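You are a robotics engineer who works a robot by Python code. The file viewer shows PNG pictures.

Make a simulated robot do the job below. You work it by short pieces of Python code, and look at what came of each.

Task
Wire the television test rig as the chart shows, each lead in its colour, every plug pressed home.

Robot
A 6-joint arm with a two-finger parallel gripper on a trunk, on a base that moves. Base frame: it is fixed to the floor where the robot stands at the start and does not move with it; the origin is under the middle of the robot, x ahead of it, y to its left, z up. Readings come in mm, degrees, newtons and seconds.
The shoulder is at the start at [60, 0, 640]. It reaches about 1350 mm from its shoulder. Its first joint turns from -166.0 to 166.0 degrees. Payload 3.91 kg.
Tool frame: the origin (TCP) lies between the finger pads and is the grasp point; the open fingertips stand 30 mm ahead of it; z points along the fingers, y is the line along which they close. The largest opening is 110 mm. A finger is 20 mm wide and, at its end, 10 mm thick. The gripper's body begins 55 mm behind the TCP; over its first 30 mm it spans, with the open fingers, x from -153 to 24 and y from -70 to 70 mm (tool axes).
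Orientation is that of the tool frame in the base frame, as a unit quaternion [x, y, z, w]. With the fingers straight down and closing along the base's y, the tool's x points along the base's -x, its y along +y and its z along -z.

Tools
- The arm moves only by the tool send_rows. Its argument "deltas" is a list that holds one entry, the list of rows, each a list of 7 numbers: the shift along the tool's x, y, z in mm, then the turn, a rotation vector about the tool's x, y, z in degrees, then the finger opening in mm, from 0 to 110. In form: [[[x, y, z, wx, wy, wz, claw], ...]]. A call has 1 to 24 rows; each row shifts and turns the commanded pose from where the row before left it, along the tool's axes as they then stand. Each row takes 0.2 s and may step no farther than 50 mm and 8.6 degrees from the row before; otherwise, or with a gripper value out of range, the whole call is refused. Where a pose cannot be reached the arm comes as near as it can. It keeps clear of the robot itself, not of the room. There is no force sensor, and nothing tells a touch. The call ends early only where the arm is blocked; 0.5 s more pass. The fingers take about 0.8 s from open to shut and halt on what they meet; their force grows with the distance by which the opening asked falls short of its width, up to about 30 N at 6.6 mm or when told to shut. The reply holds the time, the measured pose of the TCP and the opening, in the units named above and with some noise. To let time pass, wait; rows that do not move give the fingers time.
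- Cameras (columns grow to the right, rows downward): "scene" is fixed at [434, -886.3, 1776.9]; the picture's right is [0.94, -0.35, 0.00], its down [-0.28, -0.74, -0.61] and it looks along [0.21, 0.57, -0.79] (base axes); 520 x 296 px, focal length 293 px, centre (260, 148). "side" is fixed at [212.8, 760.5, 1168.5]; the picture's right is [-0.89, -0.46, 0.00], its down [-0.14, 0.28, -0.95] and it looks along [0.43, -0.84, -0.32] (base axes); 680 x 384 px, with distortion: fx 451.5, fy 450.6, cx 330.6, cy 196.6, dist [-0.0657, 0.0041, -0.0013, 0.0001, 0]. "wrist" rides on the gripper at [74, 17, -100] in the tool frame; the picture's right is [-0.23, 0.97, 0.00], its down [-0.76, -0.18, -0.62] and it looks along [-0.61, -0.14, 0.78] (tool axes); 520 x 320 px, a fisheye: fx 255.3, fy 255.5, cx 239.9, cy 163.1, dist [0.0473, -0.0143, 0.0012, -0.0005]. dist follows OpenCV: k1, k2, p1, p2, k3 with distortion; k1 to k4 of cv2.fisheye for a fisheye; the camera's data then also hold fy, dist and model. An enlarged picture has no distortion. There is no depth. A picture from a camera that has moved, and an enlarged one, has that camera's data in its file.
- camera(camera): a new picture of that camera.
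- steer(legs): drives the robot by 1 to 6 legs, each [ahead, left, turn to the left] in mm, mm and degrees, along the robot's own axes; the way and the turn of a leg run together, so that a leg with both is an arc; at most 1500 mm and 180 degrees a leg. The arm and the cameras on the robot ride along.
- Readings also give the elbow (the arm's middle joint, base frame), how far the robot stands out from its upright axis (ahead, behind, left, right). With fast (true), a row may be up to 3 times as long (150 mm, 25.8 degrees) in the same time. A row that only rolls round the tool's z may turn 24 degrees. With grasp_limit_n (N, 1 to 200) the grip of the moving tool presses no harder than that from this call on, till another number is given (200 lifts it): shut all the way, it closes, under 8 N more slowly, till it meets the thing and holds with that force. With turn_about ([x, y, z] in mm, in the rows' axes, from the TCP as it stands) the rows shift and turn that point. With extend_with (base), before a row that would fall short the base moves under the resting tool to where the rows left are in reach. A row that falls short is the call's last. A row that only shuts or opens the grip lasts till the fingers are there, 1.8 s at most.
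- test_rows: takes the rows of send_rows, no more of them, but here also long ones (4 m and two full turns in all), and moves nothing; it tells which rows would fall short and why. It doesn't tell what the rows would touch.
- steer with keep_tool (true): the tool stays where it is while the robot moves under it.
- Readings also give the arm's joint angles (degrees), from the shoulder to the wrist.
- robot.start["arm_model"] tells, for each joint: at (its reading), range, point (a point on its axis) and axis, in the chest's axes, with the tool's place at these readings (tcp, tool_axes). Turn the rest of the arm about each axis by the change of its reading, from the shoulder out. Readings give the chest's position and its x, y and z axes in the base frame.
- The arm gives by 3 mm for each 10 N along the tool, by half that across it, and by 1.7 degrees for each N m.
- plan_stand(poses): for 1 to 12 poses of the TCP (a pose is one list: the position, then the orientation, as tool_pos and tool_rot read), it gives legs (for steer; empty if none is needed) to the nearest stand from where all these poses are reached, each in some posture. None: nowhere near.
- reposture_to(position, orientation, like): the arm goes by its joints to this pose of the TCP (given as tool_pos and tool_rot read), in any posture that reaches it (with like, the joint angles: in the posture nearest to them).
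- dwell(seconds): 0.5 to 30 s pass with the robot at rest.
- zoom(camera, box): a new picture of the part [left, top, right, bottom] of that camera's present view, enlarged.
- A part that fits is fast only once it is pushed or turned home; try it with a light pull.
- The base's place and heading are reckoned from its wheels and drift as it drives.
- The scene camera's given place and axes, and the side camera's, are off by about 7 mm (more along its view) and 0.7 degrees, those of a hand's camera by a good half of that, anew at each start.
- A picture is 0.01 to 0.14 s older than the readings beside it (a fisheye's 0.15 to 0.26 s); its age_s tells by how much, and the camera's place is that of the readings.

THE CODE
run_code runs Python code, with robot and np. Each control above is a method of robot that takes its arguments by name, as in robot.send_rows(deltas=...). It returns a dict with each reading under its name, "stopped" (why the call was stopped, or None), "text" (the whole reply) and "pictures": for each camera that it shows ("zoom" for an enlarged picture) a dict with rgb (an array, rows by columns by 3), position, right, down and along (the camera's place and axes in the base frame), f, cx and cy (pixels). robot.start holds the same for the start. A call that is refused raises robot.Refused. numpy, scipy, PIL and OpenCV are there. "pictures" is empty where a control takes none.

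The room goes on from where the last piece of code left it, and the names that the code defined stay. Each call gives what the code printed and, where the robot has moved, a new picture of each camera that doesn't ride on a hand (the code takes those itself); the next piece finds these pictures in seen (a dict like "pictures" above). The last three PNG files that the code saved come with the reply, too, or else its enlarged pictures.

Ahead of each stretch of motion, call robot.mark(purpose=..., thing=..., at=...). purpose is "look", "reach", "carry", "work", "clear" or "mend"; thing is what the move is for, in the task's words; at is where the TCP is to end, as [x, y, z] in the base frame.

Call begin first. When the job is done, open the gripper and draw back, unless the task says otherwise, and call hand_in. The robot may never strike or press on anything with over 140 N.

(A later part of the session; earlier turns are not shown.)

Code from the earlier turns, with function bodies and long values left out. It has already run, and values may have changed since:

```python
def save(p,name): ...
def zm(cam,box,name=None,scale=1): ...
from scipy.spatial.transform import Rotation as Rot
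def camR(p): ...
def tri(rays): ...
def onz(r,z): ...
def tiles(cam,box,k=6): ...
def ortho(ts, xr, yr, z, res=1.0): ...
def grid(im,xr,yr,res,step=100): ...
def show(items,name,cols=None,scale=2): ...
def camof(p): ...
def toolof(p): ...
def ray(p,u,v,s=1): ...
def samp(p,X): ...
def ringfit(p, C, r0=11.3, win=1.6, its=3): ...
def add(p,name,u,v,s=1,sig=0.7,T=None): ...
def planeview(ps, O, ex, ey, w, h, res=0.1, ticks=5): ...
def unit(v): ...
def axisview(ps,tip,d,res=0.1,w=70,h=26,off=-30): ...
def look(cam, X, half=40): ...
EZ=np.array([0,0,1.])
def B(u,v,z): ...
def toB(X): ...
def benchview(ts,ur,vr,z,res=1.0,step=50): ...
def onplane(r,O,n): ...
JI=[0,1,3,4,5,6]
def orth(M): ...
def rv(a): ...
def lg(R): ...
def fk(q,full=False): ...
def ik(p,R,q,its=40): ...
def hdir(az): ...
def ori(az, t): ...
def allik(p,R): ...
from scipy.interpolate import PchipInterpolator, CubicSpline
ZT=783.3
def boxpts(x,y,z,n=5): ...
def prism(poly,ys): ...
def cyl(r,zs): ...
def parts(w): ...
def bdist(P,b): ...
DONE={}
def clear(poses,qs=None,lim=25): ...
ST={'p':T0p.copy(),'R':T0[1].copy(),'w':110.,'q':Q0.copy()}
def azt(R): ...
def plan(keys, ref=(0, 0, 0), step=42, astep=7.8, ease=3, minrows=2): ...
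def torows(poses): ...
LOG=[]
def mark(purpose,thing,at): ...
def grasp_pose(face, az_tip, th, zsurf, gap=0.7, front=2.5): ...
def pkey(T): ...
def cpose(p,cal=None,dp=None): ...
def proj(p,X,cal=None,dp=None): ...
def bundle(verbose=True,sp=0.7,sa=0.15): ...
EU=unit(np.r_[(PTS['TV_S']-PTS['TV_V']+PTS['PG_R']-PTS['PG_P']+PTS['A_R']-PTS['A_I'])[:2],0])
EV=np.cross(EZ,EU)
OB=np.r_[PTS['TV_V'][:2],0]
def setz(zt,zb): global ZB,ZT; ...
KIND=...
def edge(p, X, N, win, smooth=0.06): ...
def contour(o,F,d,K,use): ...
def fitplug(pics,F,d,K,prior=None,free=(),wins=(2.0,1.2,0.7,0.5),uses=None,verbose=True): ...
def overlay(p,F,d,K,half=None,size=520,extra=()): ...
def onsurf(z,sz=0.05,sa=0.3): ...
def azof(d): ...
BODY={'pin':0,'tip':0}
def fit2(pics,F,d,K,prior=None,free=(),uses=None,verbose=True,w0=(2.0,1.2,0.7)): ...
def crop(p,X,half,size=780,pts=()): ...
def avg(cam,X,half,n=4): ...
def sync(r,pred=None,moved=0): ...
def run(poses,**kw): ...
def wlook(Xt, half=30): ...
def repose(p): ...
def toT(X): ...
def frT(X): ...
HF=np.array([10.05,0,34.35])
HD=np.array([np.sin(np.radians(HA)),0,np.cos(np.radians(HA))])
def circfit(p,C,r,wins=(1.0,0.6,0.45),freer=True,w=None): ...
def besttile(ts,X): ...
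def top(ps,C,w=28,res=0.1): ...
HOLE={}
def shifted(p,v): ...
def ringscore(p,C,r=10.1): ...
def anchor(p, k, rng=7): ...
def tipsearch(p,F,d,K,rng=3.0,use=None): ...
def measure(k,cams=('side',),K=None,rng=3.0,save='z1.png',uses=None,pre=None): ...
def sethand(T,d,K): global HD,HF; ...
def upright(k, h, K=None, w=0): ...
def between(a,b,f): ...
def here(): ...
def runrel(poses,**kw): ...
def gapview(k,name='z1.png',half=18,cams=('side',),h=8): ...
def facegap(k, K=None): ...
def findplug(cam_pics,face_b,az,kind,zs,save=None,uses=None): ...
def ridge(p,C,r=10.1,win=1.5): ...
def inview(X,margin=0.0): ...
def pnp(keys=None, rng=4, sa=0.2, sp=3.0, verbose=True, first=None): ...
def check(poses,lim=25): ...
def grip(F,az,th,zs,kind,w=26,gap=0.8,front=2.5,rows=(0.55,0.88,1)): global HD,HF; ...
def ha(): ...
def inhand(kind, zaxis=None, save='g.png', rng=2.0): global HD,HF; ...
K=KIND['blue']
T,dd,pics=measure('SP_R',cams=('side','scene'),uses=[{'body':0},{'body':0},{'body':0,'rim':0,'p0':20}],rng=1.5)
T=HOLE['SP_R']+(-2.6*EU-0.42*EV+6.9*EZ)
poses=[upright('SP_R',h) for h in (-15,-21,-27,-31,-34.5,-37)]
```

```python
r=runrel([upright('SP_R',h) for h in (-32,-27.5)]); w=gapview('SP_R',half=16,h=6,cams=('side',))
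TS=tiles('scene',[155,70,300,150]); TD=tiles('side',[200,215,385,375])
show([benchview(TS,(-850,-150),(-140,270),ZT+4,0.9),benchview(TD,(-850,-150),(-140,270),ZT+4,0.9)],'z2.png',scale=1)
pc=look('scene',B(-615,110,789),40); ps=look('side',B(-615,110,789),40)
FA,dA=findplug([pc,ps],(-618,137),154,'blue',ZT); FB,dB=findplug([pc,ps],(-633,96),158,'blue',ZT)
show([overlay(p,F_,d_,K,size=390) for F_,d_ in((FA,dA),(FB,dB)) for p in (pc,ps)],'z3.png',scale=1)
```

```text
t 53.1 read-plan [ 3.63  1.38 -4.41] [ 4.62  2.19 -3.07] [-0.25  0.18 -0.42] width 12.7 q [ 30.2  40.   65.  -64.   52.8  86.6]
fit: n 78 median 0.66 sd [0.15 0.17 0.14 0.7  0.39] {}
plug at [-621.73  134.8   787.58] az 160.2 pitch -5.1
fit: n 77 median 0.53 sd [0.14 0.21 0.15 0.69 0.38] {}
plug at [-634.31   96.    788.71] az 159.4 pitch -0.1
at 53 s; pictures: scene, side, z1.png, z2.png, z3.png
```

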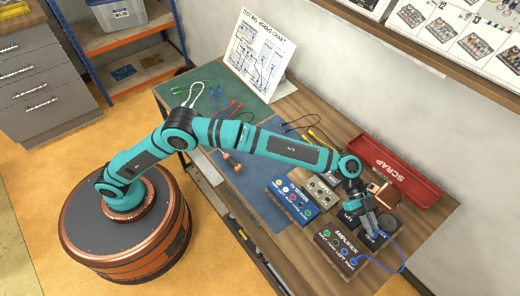

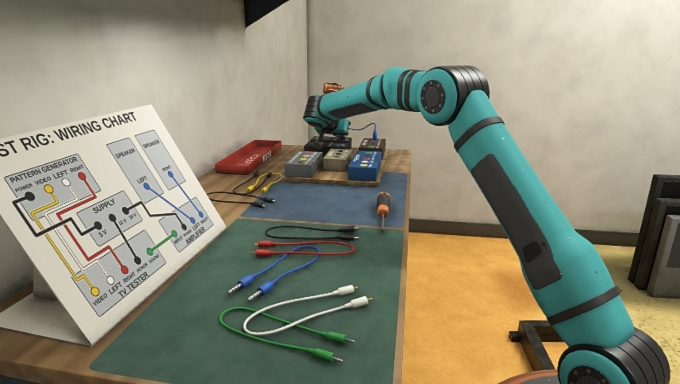

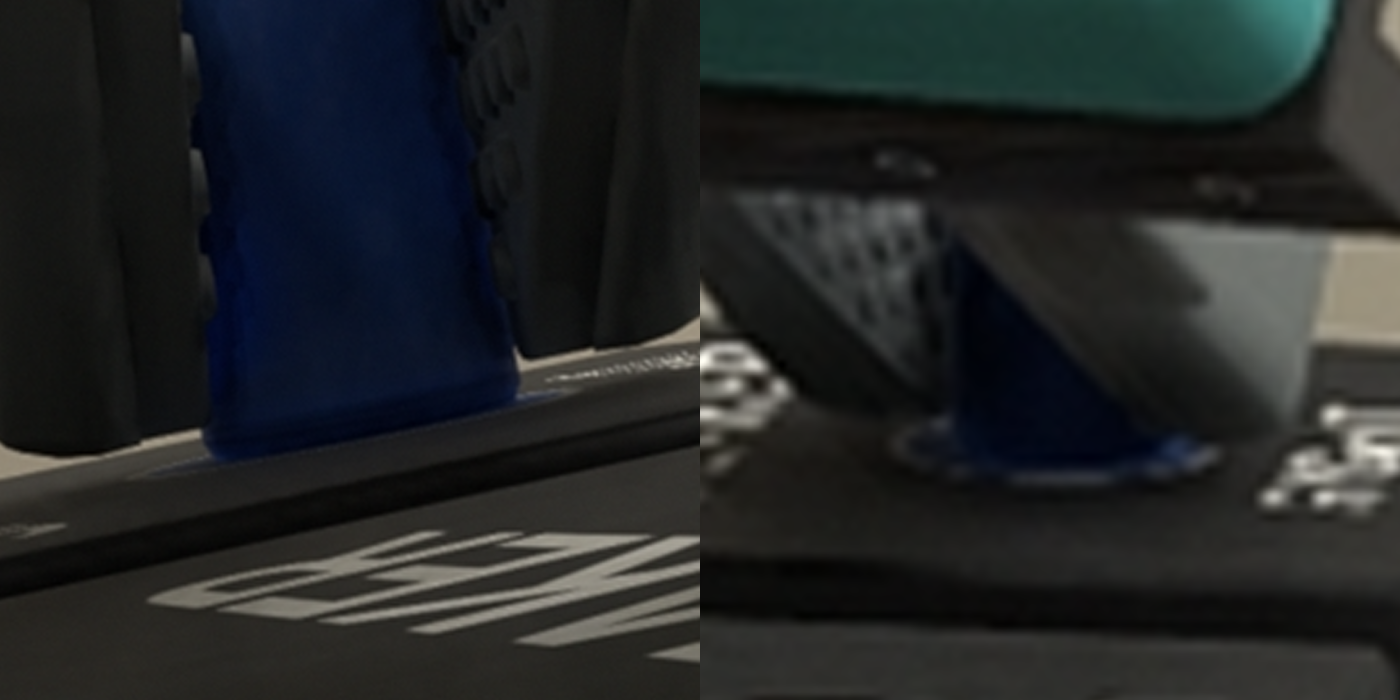

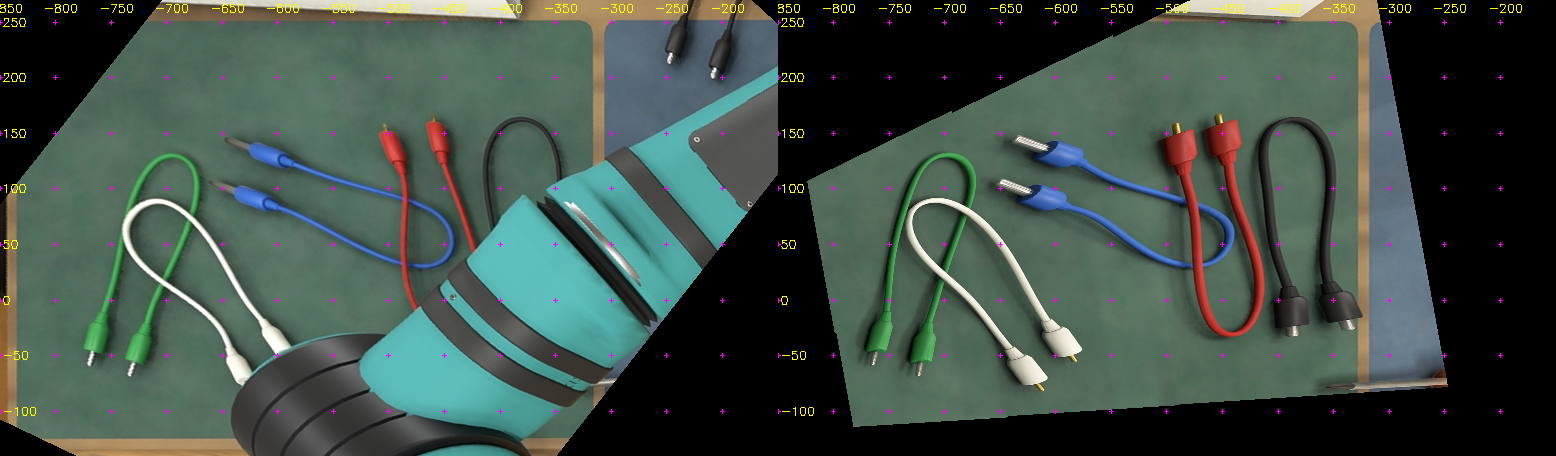

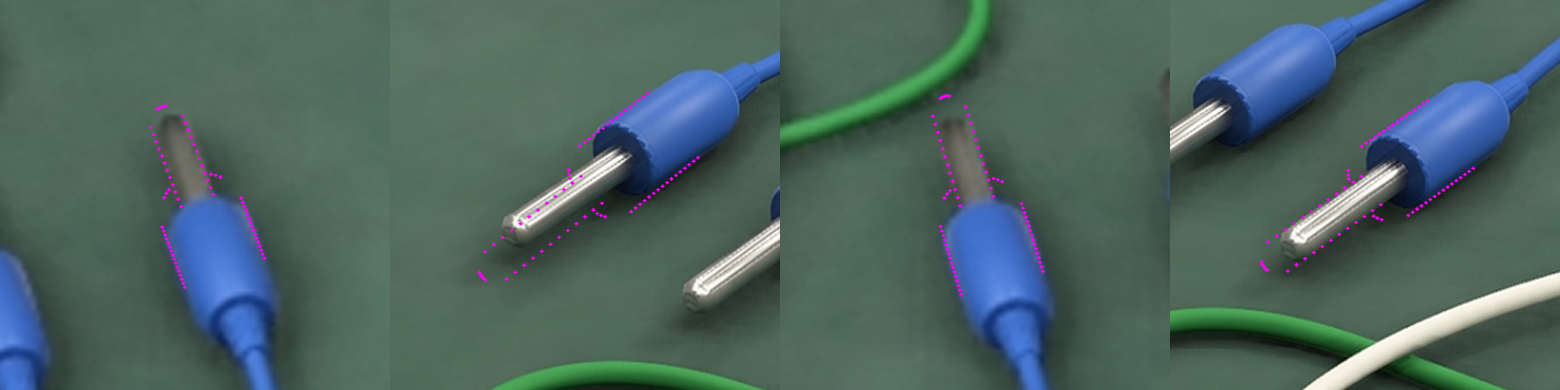

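```python
DONE['SP_R']=1
def release(k,thing,w=25):
    ST['p']=ST['p']+[0,0,-2]; az0,t0_=azt(ST['R'])
    mark('clear',thing,ST['p']-28*hdir(az0)+[0,0,24]); runrel([(ST['p'].copy(),ST['R'],w)]); DONE[k]=1
    return (ST['p']-28*hdir(az0)+[0,0,24],az0,t0_-1,w+1)
k0=release('SP_R','blue plug in speaker RIGHT')
F=B(-618,133,ZT+7.45); azp=158.; pg,Rg=grasp_pose(F,azp,27,ZT)
keys=[k0,(B(200,125,965),-13,48,28),(B(-150,120,1000),-17,12,30),(B(-500,118,930),-21,-20,32),(pg+[0,0,24],azp-180,-27,32)]
poses=plan(keys,step=48)
if check(poses):
    mark('reach','second blue lead, first plug',pg); r=run(poses)
    w=wlook(toT(F),36); show([w],'z2.png',scale=1.5)
    F2,d2=findplug([w],toB(F),azp,'blue',ZT,'z1.png')
```

```text
t 54.1 read-plan [ 5.75  1.15 -1.21] [5.78 1.65 0.47] [-0.14  0.14 -0.17] width 25.0 q [ 30.2  39.9  65.  -63.8  52.7  86.6]
rows 23 max step 47.9 5.3 | q min [-12.   1.  65. -63.  53.  73.] max [ 30.  39. 114.  30.  83.  94.] end [-12.   3. 114.  30.  58.  93.] dq [3. 3. 3. 7. 5. 5.] 
near: {('tips', 'SPR'): (8.8, 0), ('tips', 'plug SP_R'): (3.9, 0), ('fing', 'SPL'): (23.8, 0), ('fing', 'SPR'): (20.7, 0), ('fing', 'plug SP_R'): (21.2, 0), ('cam', 'SPL'): (23.2, 0), ('tips', 'table'): (24.7, 22)}
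t 59.9 read-plan [ 3.83  4.67 -1.57] [ 6.43  3.71 -0.49] [-0.36  0.16 -0.27] width 31.8 q [-12.1   3.3 113.8  30.4  58.1  92.2]
fit: n 45 median 0.35 sd [0.05 0.14 0.33 0.28 1.24] {}
plug at [-615.94  133.23  787.9 ] az 160.4 pitch -0.5
at 60 s; pictures: scene, side, z2.png, z1.png
```

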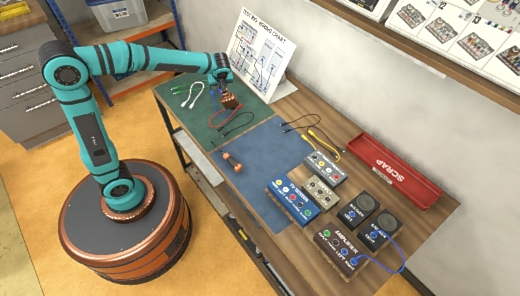

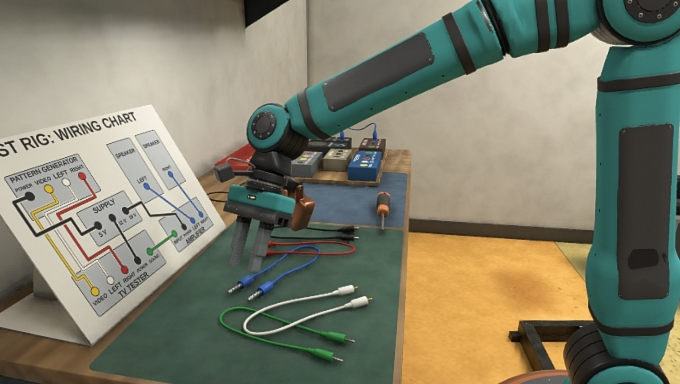

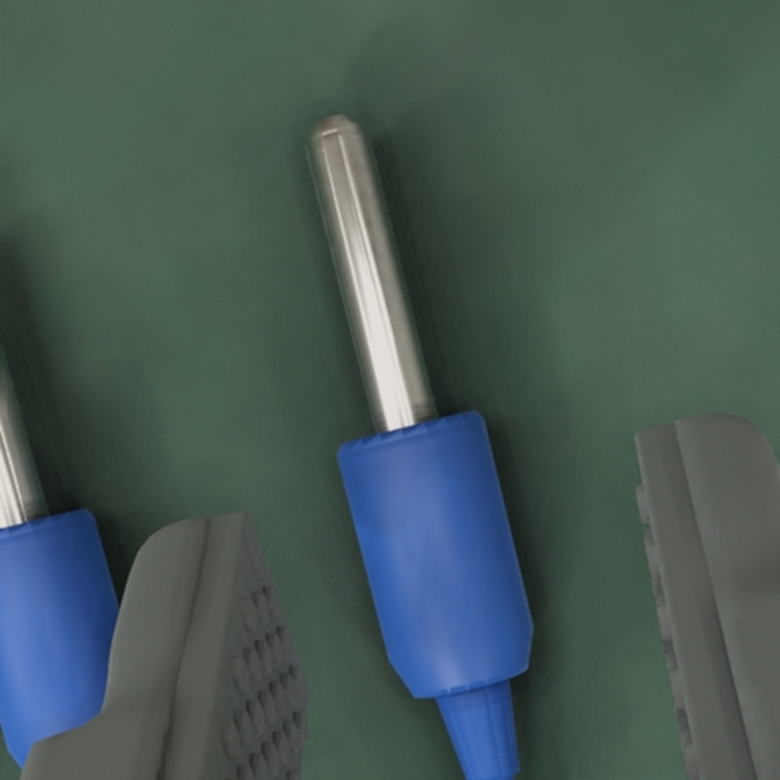

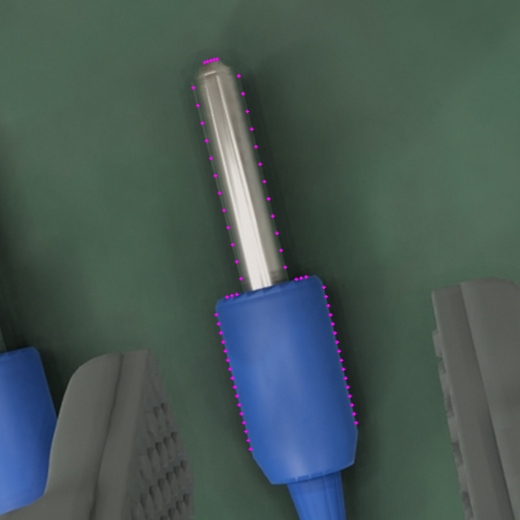

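```python
def hoverfit(F,az,kind,zs,bs=(-20.5,-1.8),save='z1.png',apply=True,w0=(3.5,2.5,1.5,0.9,0.6,0.45)):
    K=KIND[kind]; w=wlook(toT(F-6*hdir(az)),33); z=zs+K['rb']; use={**BODY,'bs':bs}
    F,d,_=fitplug([w],np.r_[F[:2],z],hdir(az),K,onsurf(z,0.2,1.),wins=w0,uses=[use],verbose=False)
    F,d,_=fitplug([w],F,d,K,onsurf(z,4.,1.),wins=(0.45,0.4,0.4),uses=[use]); dz=z-(F-11*d)[2]
    print('plug at',toB(F),'az %.1f pitch %.1f'%(azof(d),np.degrees(np.arcsin(d[2]))),'hand is higher than thought by %.2f'%dz)
    show([overlay(w,F,d,K)],save,scale=1)
    if apply: ST['p']=ST['p']+[0,0,dz]; F=F+[0,0,dz]
    return F,azof(d)
F2,az2=hoverfit(F2,160.4,'blue',ZT)
ps=look('side',ST['p']-[0,0,35],40)
cs=[frT([x,s*(ST['width']/2+0.3),30]) for x in(9.8,-9.8) for s in(1,-1)]+[F2+29.5*hdir(az2)]
q,im=crop(ps,ST['p']-[0,0,35]+25*hdir(az2),36,1000,cs); show([im],'z2.png',scale=1)
```

```text
fit: n 45 median 0.11 sd [0.04 0.09 0.26 0.18 0.76] {}
plug at [-616.04  133.21  787.31] az 160.3 pitch 0.1 hand is higher than thought by 1.66
at 60 s; pictures: z1.png, z2.png
```

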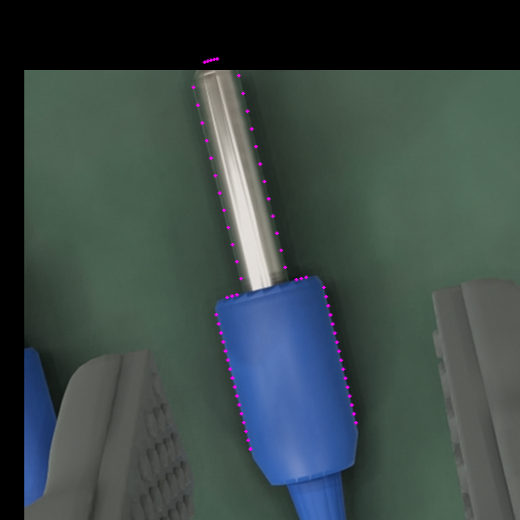

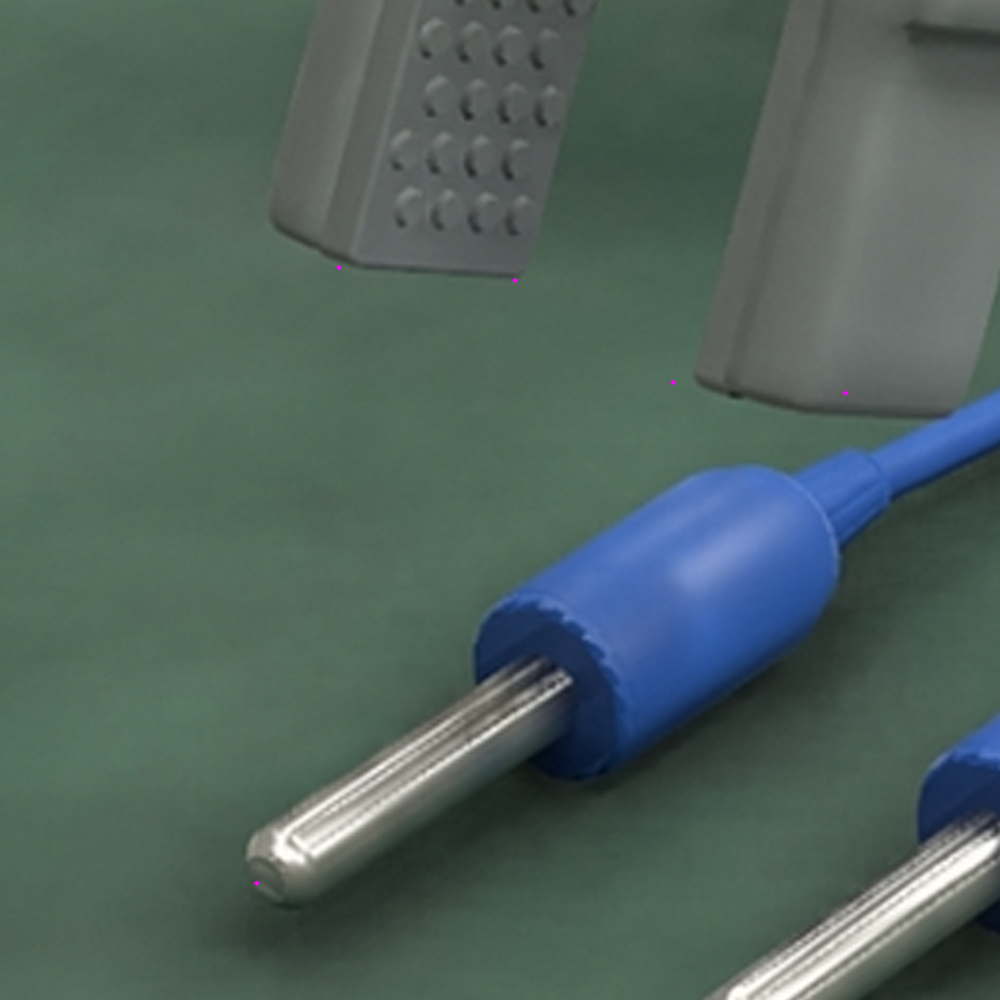

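```python
r=grip(F2,az2,27,ZT,'blue',front=3.0); inhand('blue',ZT+7.45)
f0=frT(HF); az0,t0_=azt(ST['R'])
keys=[(f0+[0,0,14]+14*hdir(az2),az0,t0_,0),(B(-680,165,825),az0,-24,0),(B(-728,182,880),az0+6,-16,0)]
poses=plan(keys,ref=HF,step=30,ease=2)
if check(poses,40):
    mark('carry','second blue lead, first plug to amplifier LEFT',HOLE['A_L']+[0,0,25]-20*EV); r=run(poses)
    show([look('side',B(-580,100,810),130)],'z1.png')
```

```text
rows 4 max step 13.9 2.0 | q min [-12.   4. 115.  31.  57.  88.] max [-12.   4. 115.  32.  58.  89.] end [-12.   4. 115.  32.  57.  88.] dq [0. 1. 1. 1. 1. 3.] 
near: {('tips', 'table'): (0.8, 3)}
t 61.4 read-plan [-1.57 -0.11 -2.47] [ 0.35 -0.32 -0.89] [ 0.18  0.11 -0.09] width 12.9 q [-12.1   4.3 115.5  31.7  56.9  88.2]
hand [11.57  0.   33.53] 63.0
  in hand [12.24  0.   33.87] rim [0.77 0.75 0.75 0.62 0.75 0.75]
rows 7 max step 27.2 3.9 | q min [-25.   4.  99.  16.  57.  90.] max [-13.   8. 115.  31.  68. 107.] end [-25.   8.  99.  16.  68. 107.] dq [3. 1. 4. 4. 4. 4.] 
near: {('tips', 'table'): (10.9, 0), ('fing', 'table'): (34.1, 0), ('orange', 'table'): (30.6, 0), ('rail', 'chart'): (24.6, 6), ('cam', 'chart'): (31.2, 6), ('wrist', 'chart'): (30.7, 6)}
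t 63.4 read-plan [-0.7  -0.76 -3.28] [-1.12 -0.55 -2.91] [ 0.26 -0.08 -0.09] width 12.9 q [-25.5   7.7  99.2  16.3  67.3 106.8]
at 63 s; pictures: scene, side, g.png, z1.png
```

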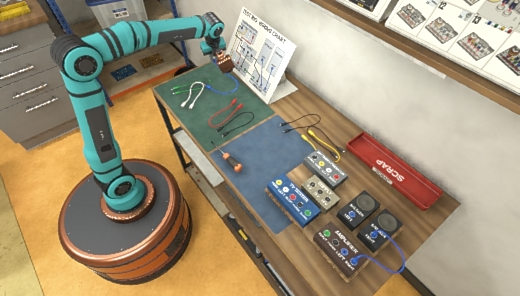

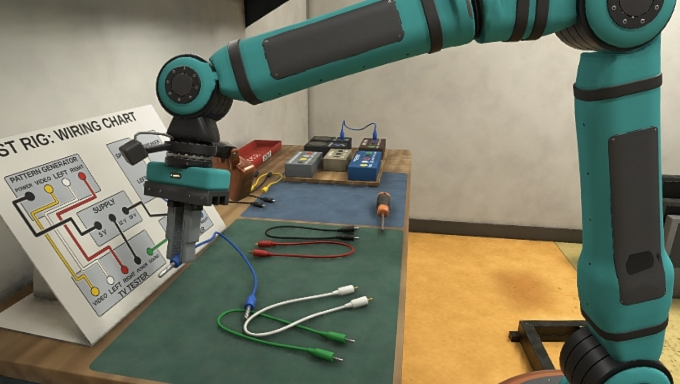

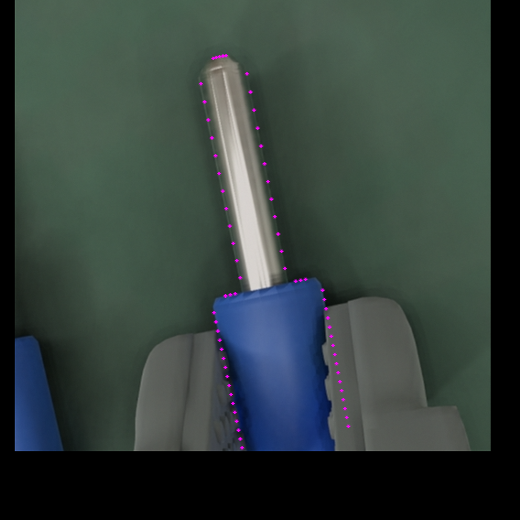

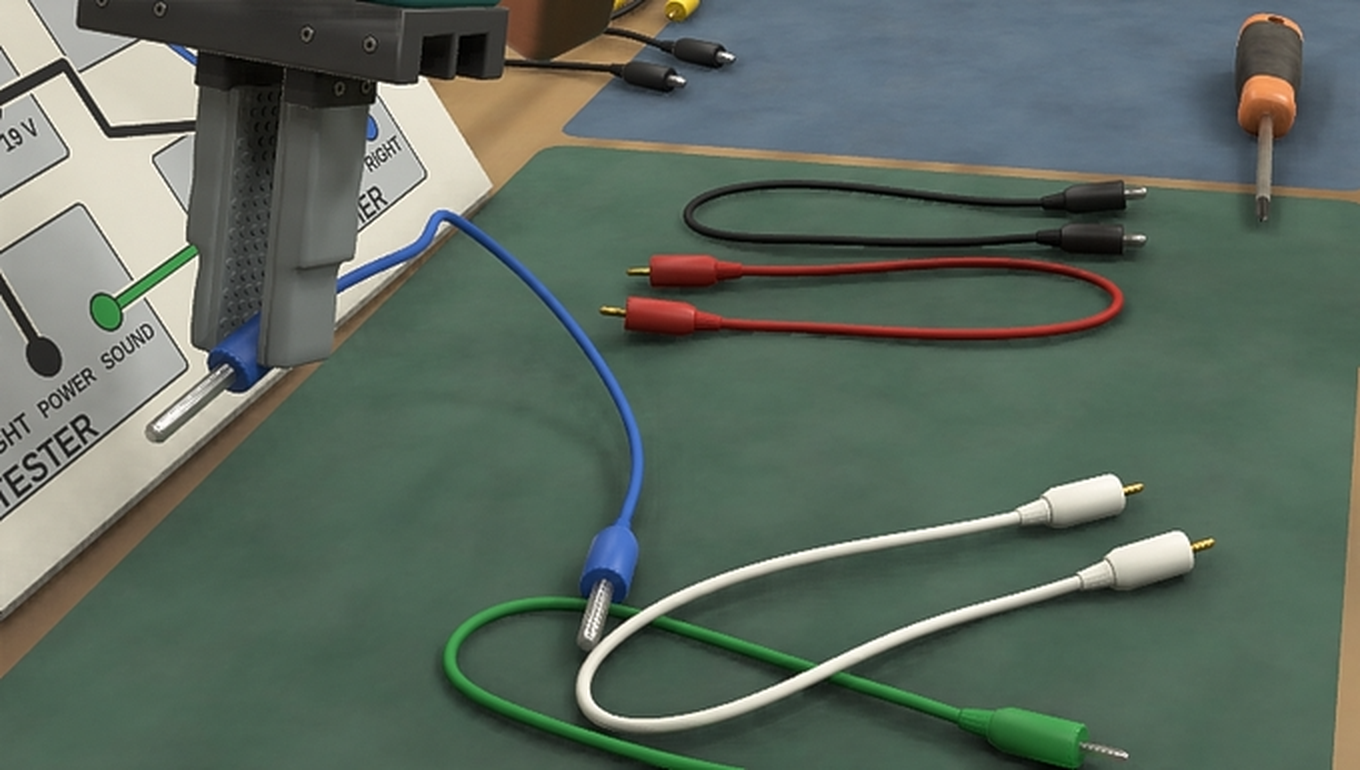

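```python
show([look('side',B(-690,92,790),40)],'z2.png',scale=1.5)
_plan=plan
def plan(keys,ref=(0,0,0),step=42,astep=7.8,ease=3,minrows=2,out=None):
    ref=np.array(ref,float); az0,t0=azt(ST['R']); az0+=360*np.round((keys[0][1]-az0)/360); out=out or ease
    dR=lg(ori(az0,t0).T@ST['R'])
    K=np.array([np.r_[toB(ST['p']+ST['R']@ref),az0,t0,ST['w']]]+[np.r_[toB(k[0]),k[1],k[2],k[3]] for k in keys])
    d=np.diff(K,axis=0); c=np.maximum(np.linalg.norm(d[:,:3],axis=1)/step,np.hypot(d[:,3],d[:,4])/astep)+1e-3
    s=np.r_[0,np.cumsum(c**0.8)]; f=PchipInterpolator(s,K); ss=np.linspace(0,s[-1],400); V=f(ss)
    def pose(v,fr):
        R=ori(v[3],v[4])@rv(dR*max(0,1-fr*1.0)); return B(*v[:3])-R@ref,R
    Ps=[pose(v,x/s[-1]) for v,x in zip(V,ss)]
    cc=np.r_[0,np.cumsum([max(np.linalg.norm(b[0]-a[0])/step,np.degrees(np.linalg.norm(lg(a[1].T@b[1])))/astep) for a,b in zip(Ps,Ps[1:])])]+np.linspace(0,1e-6,400)
    for n in range(minrows,200):
        wv=np.minimum(1,np.minimum((np.arange(n)+1)/ease,(n-np.arange(n))/out))
        if wv.sum()>=cc[-1]: break
    sk=np.interp(np.cumsum(wv)/wv.sum()*cc[-1],cc,ss)
    return [pose(f(x),x/s[-1])+(float(np.clip(f(x)[5],0,110)),) for x in sk]
keys=[(B(-680,135,1000),-5,0,0),(B(-600,85,1125),15,15,0),(B(-380,25,1158),55,35,0),(B(-5,-36,1158),90,ha(),0)]
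poses=plan(keys,ref=HF,step=48,ease=2,out=6); ok=check(poses,30)
```

```text
rows 24 max step 46.3 7.5 | q min [-27. -16.  82. -21.  53. -78.] max [ 49.   7.  99.  61.  97. 109.] end [ 49.   1.  89.  61.  68. -78.] dq [ 8.  3.  3. 12.  7. 16.] 
near: {}
at 63 s; pictures: z2.png
```

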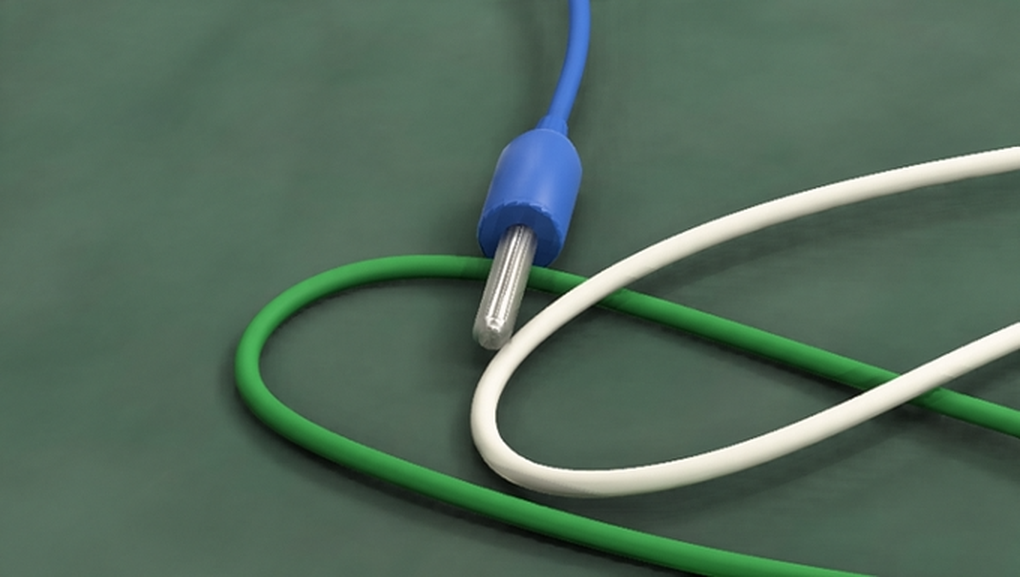

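```python
r=run(poses)
show([look('side',B(0,10,1000),210)],'z1.png',scale=1.5)
vs=[]
for i in range(4):
    p=look('side',B(-5,5,880),70); vs.append(crop(p,B(-5,5,880),70,390)[1])
for i in range(4):
    p=look('scene',B(-5,5,870),70); vs.append(crop(p,B(-5,5,870),70,390)[1])
show(vs,'z2.png',4,1)
```

```text
t 69.3 read-plan [ 1.65 -0.54 -0.48] [2.63 0.09 1.45] [-0.19  0.04  0.14] width 12.9 q [ 48.6   0.9  88.9  60.7  68.4 -78.4]
at 71 s; pictures: scene, side, z1.png, z2.png
```

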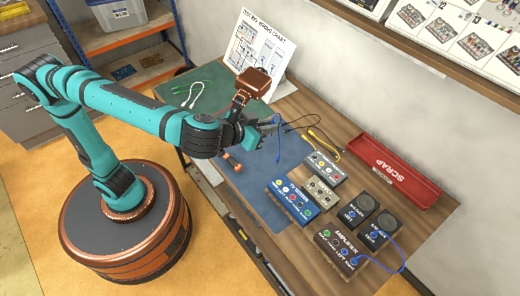

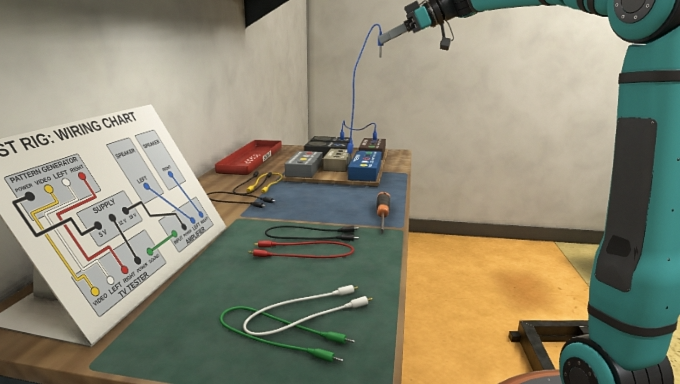

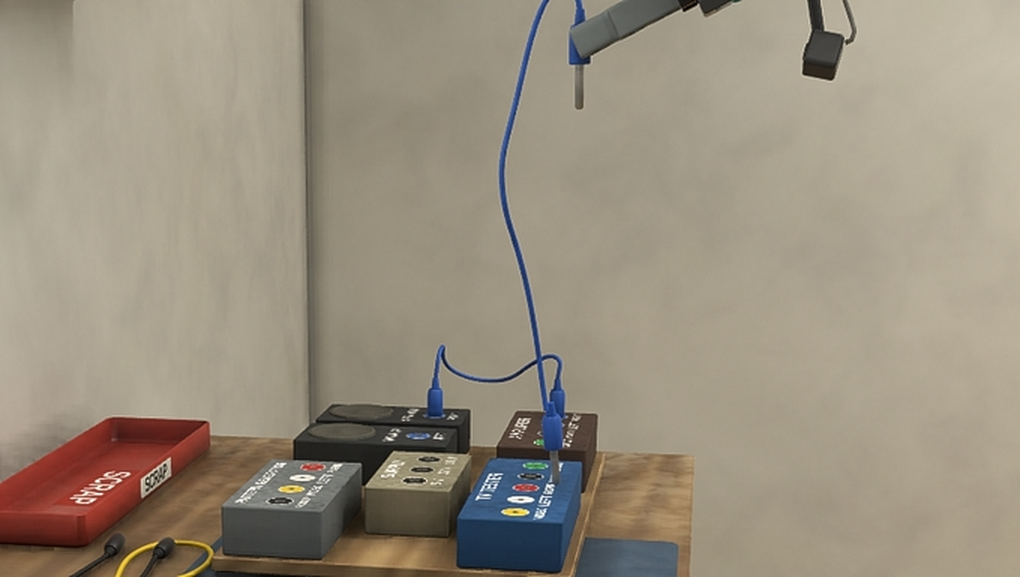

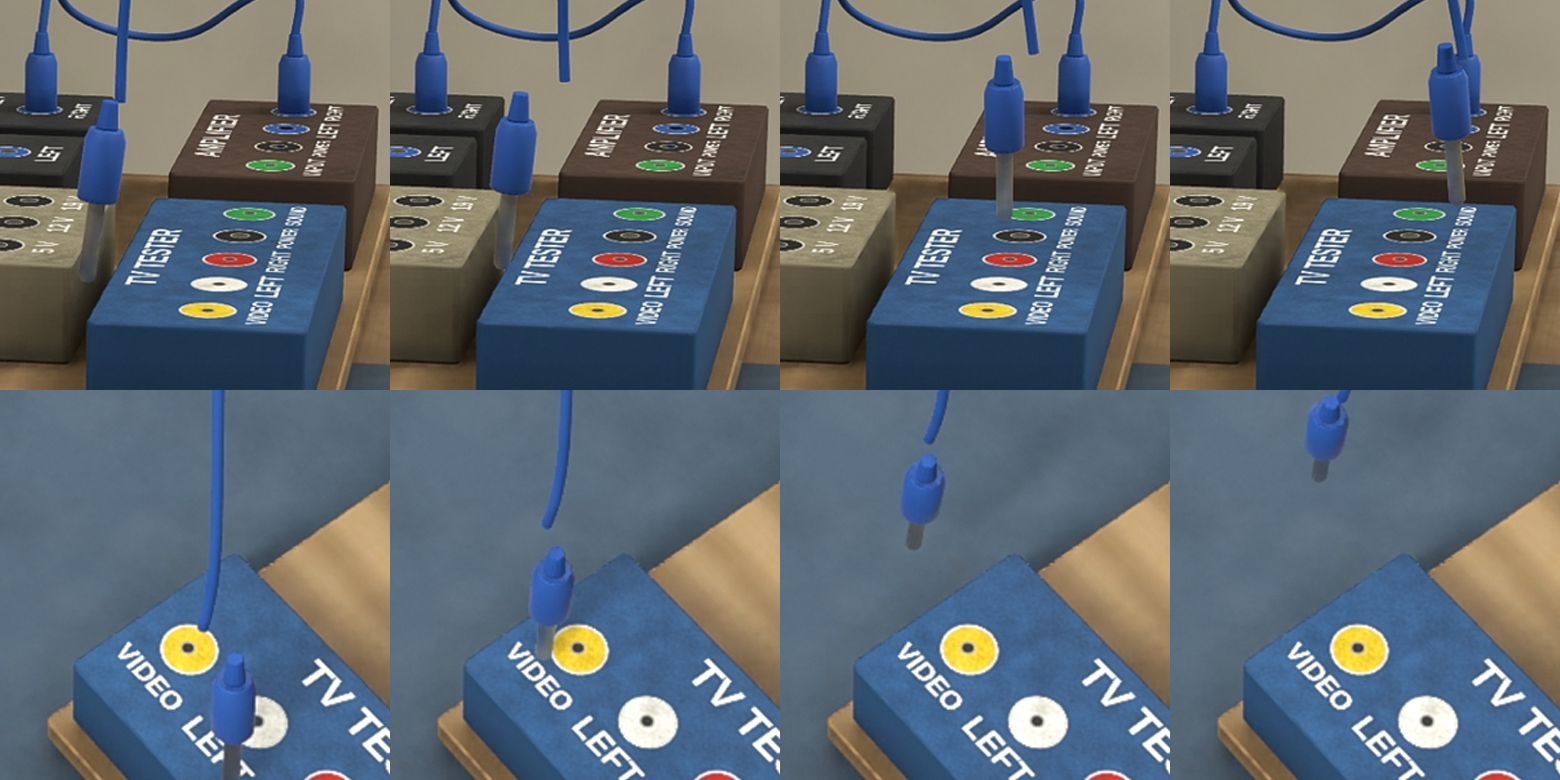

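```python
r=robot.dwell(seconds=5)
def swing(C,name='z2.png',n=6,half=70):
    vs=[]
    p0=look('scene',C,half); 
    for i in range(n):
        p=look('scene',C,half); vs.append(crop(p,C,half,260)[1])
    for i in range(n):
        p=look('side',C,half); vs.append(crop(p,C,half,260)[1])
    show(vs,name,n,1)
swing(B(-5,5,870))
```

```text
at 82 s; pictures: scene, side, z2.png
```

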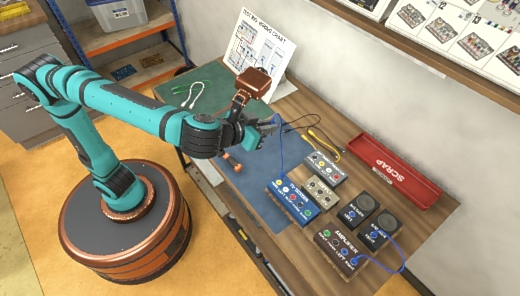

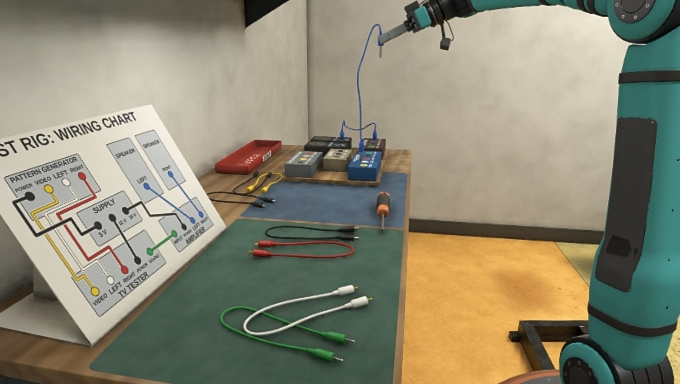

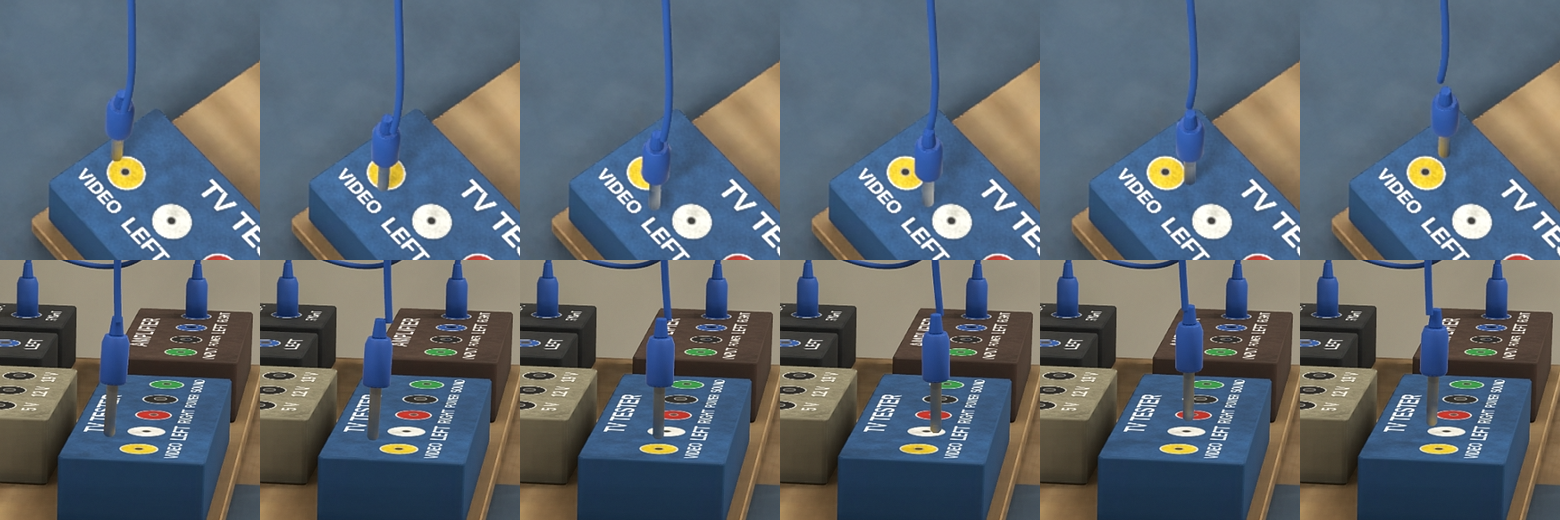

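```python
BIAS=[((150,10,880),(2.3,1.0,-2.8)),((320,120,895),(5.2,0.4,-2.6)),((360,-20,890),(4.3,-0.6,-1.2)),((-590,120,830),(-0.3,-0.2,-1.6)),((-270,140,830),(0,1,-1.0))]
def bias(p):
    P=np.array([b[0] for b in BIAS],float);V=np.array([b[1] for b in BIAS],float); w=1/(np.linalg.norm(P-toB(p),axis=1)**2+60**2)**1.5; v=w@V/w.sum(); return v[0]*EU+v[1]*EV+v[2]*EZ
def sync(r,pred=None,moved=0):
    w=robot.camera(camera='wrist')['pictures']['wrist']; p,R=toolof(w); raw=np.array(r['tool_pos']); Rr=Rot.from_quat(r['tool_rot']).as_matrix()
    pr=(p+raw)/2; pm=pr-bias(pr); Rm=rv(0.5*lg(Rr@R.T))@R
    ST.update(q=np.array(r['joint angles'])[JI],width=r['width'],t=r['t'],raw=raw,camp=p,camR=R,pm=pm,Rm=Rm,pr=pr)
    sp=0.25+0.005*moved; k=sp**2/(sp**2+1.1**2); ka=min(0.7,k)
    ST['p']=pred[0]+k*(pm-pred[0]); ST['R']=rv(ka*lg(Rm@pred[1].T))@pred[1]
def run(poses,**kw):
    rows=torows(poses); moved=np.linalg.norm(poses[-1][0]-ST['p'])+300*np.linalg.norm(lg(poses[-1][1]@ST['R'].T))
    for i in range(0,len(rows),24):
        r=robot.send_rows(deltas=[rows[i:i+24]],**kw)
        if r['stopped'] or 'out of reach' in r['text']: print('STOPPED',r['stopped'],r['text']); break
    sync(r,poses[-1],moved); ST['w']=poses[-1][2]; LOG.append((poses[-1],dict(ST)))
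    print('t',r['t'],'read-plan',toB(ST['pm'])-toB(poses[-1][0]),np.degrees(lg(ST['Rm']@poses[-1][1].T)),'width',r['width'],'q',ST['q'])
    return r
def learn(): BIAS.append((tuple(toB(ST['p'])),tuple(toB(OB+ST['pr']-ST['p'])))); print('  bias',np.round(BIAS[-1][1],1))
ST['p']=ST['p']-bias(ST['p'])*0.8
c=HOLE['A_L']; a=ha()
keys=[(B(10,-36,1148),90,a,0),(B(80,-32,1116),90,a,0),(B(195,-15,1018),90,a,0),(B(298,-2,918),90,a,0),(c+[0,0,29.5+7],90,a,0)]
poses=plan(keys,ref=HF,step=26,ease=3)
if check(poses):
    r=run(poses); pnp(first='A_L',rng=6); learn()
    print('predicted tip-hole',toB(OB+frT(HF+K['lp']*HD)-c))
    show([look('scene',B(180,0,850),150)],'z2.png')
    T,dd,pics=measure('A_L',rng=2)
```

```text
rows 20 max step 24.7 0.1 | q min [ 49.   1.  70.  61.  67. -97.] max [ 55.  35.  89.  67.  69. -79.] end [ 55.  35.  70.  67.  67. -97.] dq [1. 2. 2. 0. 0. 1.] 
near: {('tips', 'plug A_R'): (21.1, 19), ('fing', 'plug A_R'): (23.4, 19)}
t 89.2 read-plan [-3.92  2.87 -0.5 ] [-0.17 -0.14 -0.17] width 12.8 q [ 54.8  34.9  70.8  67.3  66.5 -96.9]
  pnp {'A_L': 72, 'A_P': 72, 'A_I': 72, 'SP_L': 69, 'S19': 32} res 0.21 shift [-1.18 -0.92  2.01] turn [-0.1  -0.02 -0.06] sd [0.08 0.03 0.02 0.01 0.01 0.02]
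  bias [ 4.8  1.  -3.5]
predicted tip-hole [-4.2   1.42  8.58]
  wrist A_L ring r 10.61 res 0.04 share 1.00 shift [-0.01 -0.   -0.01]
  side A_L ring r 10.65 res 0.16 share 0.53 shift [-0.03  0.82  0.19]
  rough tip-hole [-4.25  1.46  7.57] miss [0.89 0.89] | fine [-4.03  1.16  7.62] tilt deg [ 0.41 -1.01]
  in hand: face [12.99 -0.05 34.51] angle 64.0
at 89 s; pictures: scene, side, z2.png, z1.png
```

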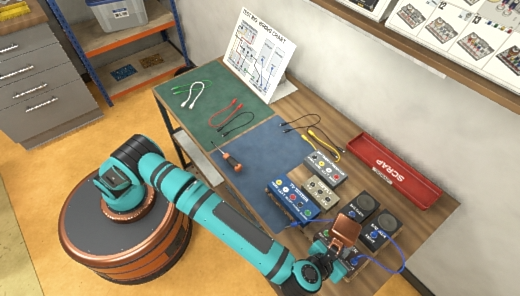

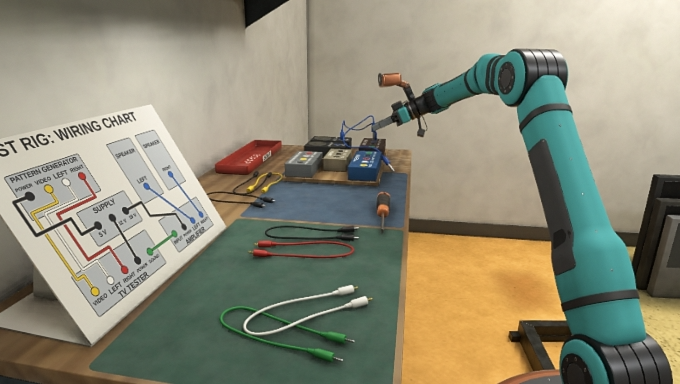

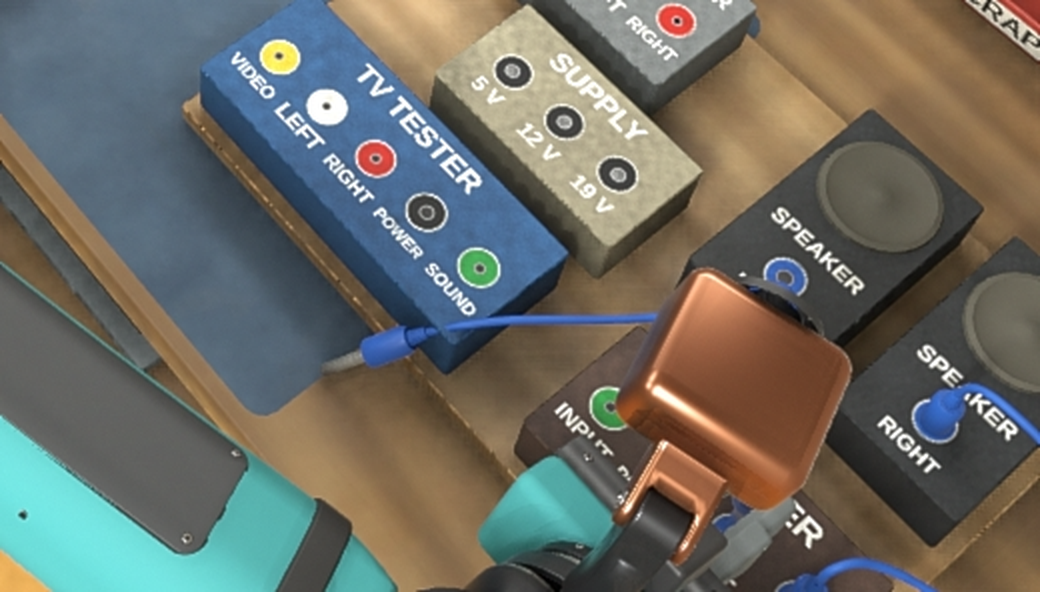

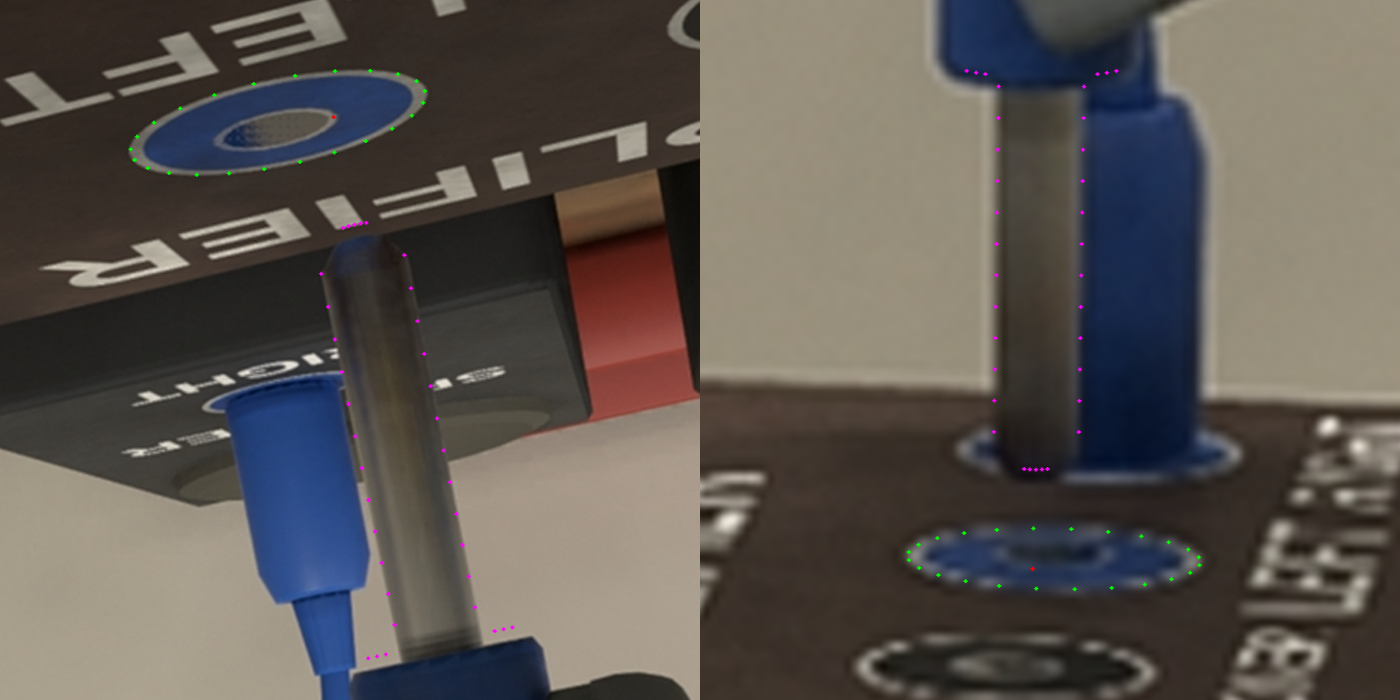

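```python
r=robot.dwell(seconds=0.5); sync(r,(ST['p'],ST['R']),0)
pnp(first='A_L',rng=4); BIAS.pop(); learn()
print('predicted tip-hole',toB(OB+frT(HF+K['lp']*HD)-c))
T,dd,pics=measure('A_L',rng=2)
show([look('side',B(150,-50,820),70)],'z2.png',scale=1.5)
```

```text
pnp {'A_L': 72, 'A_P': 72, 'A_I': 72, 'SP_L': 59, 'S19': 31} res 0.28 shift [ 0.68  0.11 -2.59] turn [-0.02 -0.03 -0.01] sd [0.08 0.03 0.02 0.01 0.01 0.02]
  bias [ 4.2  0.9 -1.3]
predicted tip-hole [-3.49  1.54  5.9 ]
  wrist A_L ring r 10.66 res 0.04 share 1.00 shift [ 0.01 -0.01 -0.04]
  side A_L ring r 10.61 res 0.22 share 0.54 shift [-0.    0.81  0.29]
  rough tip-hole [-3.38  1.32  5.87] miss [0.07 0.07] | fine [-3.3   1.23  5.85] tilt deg [ 0.43 -0.85]
  in hand: face [12.19 -0.05 33.98] angle 63.8
at 90 s; pictures: scene, side, z1.png, z2.png
```

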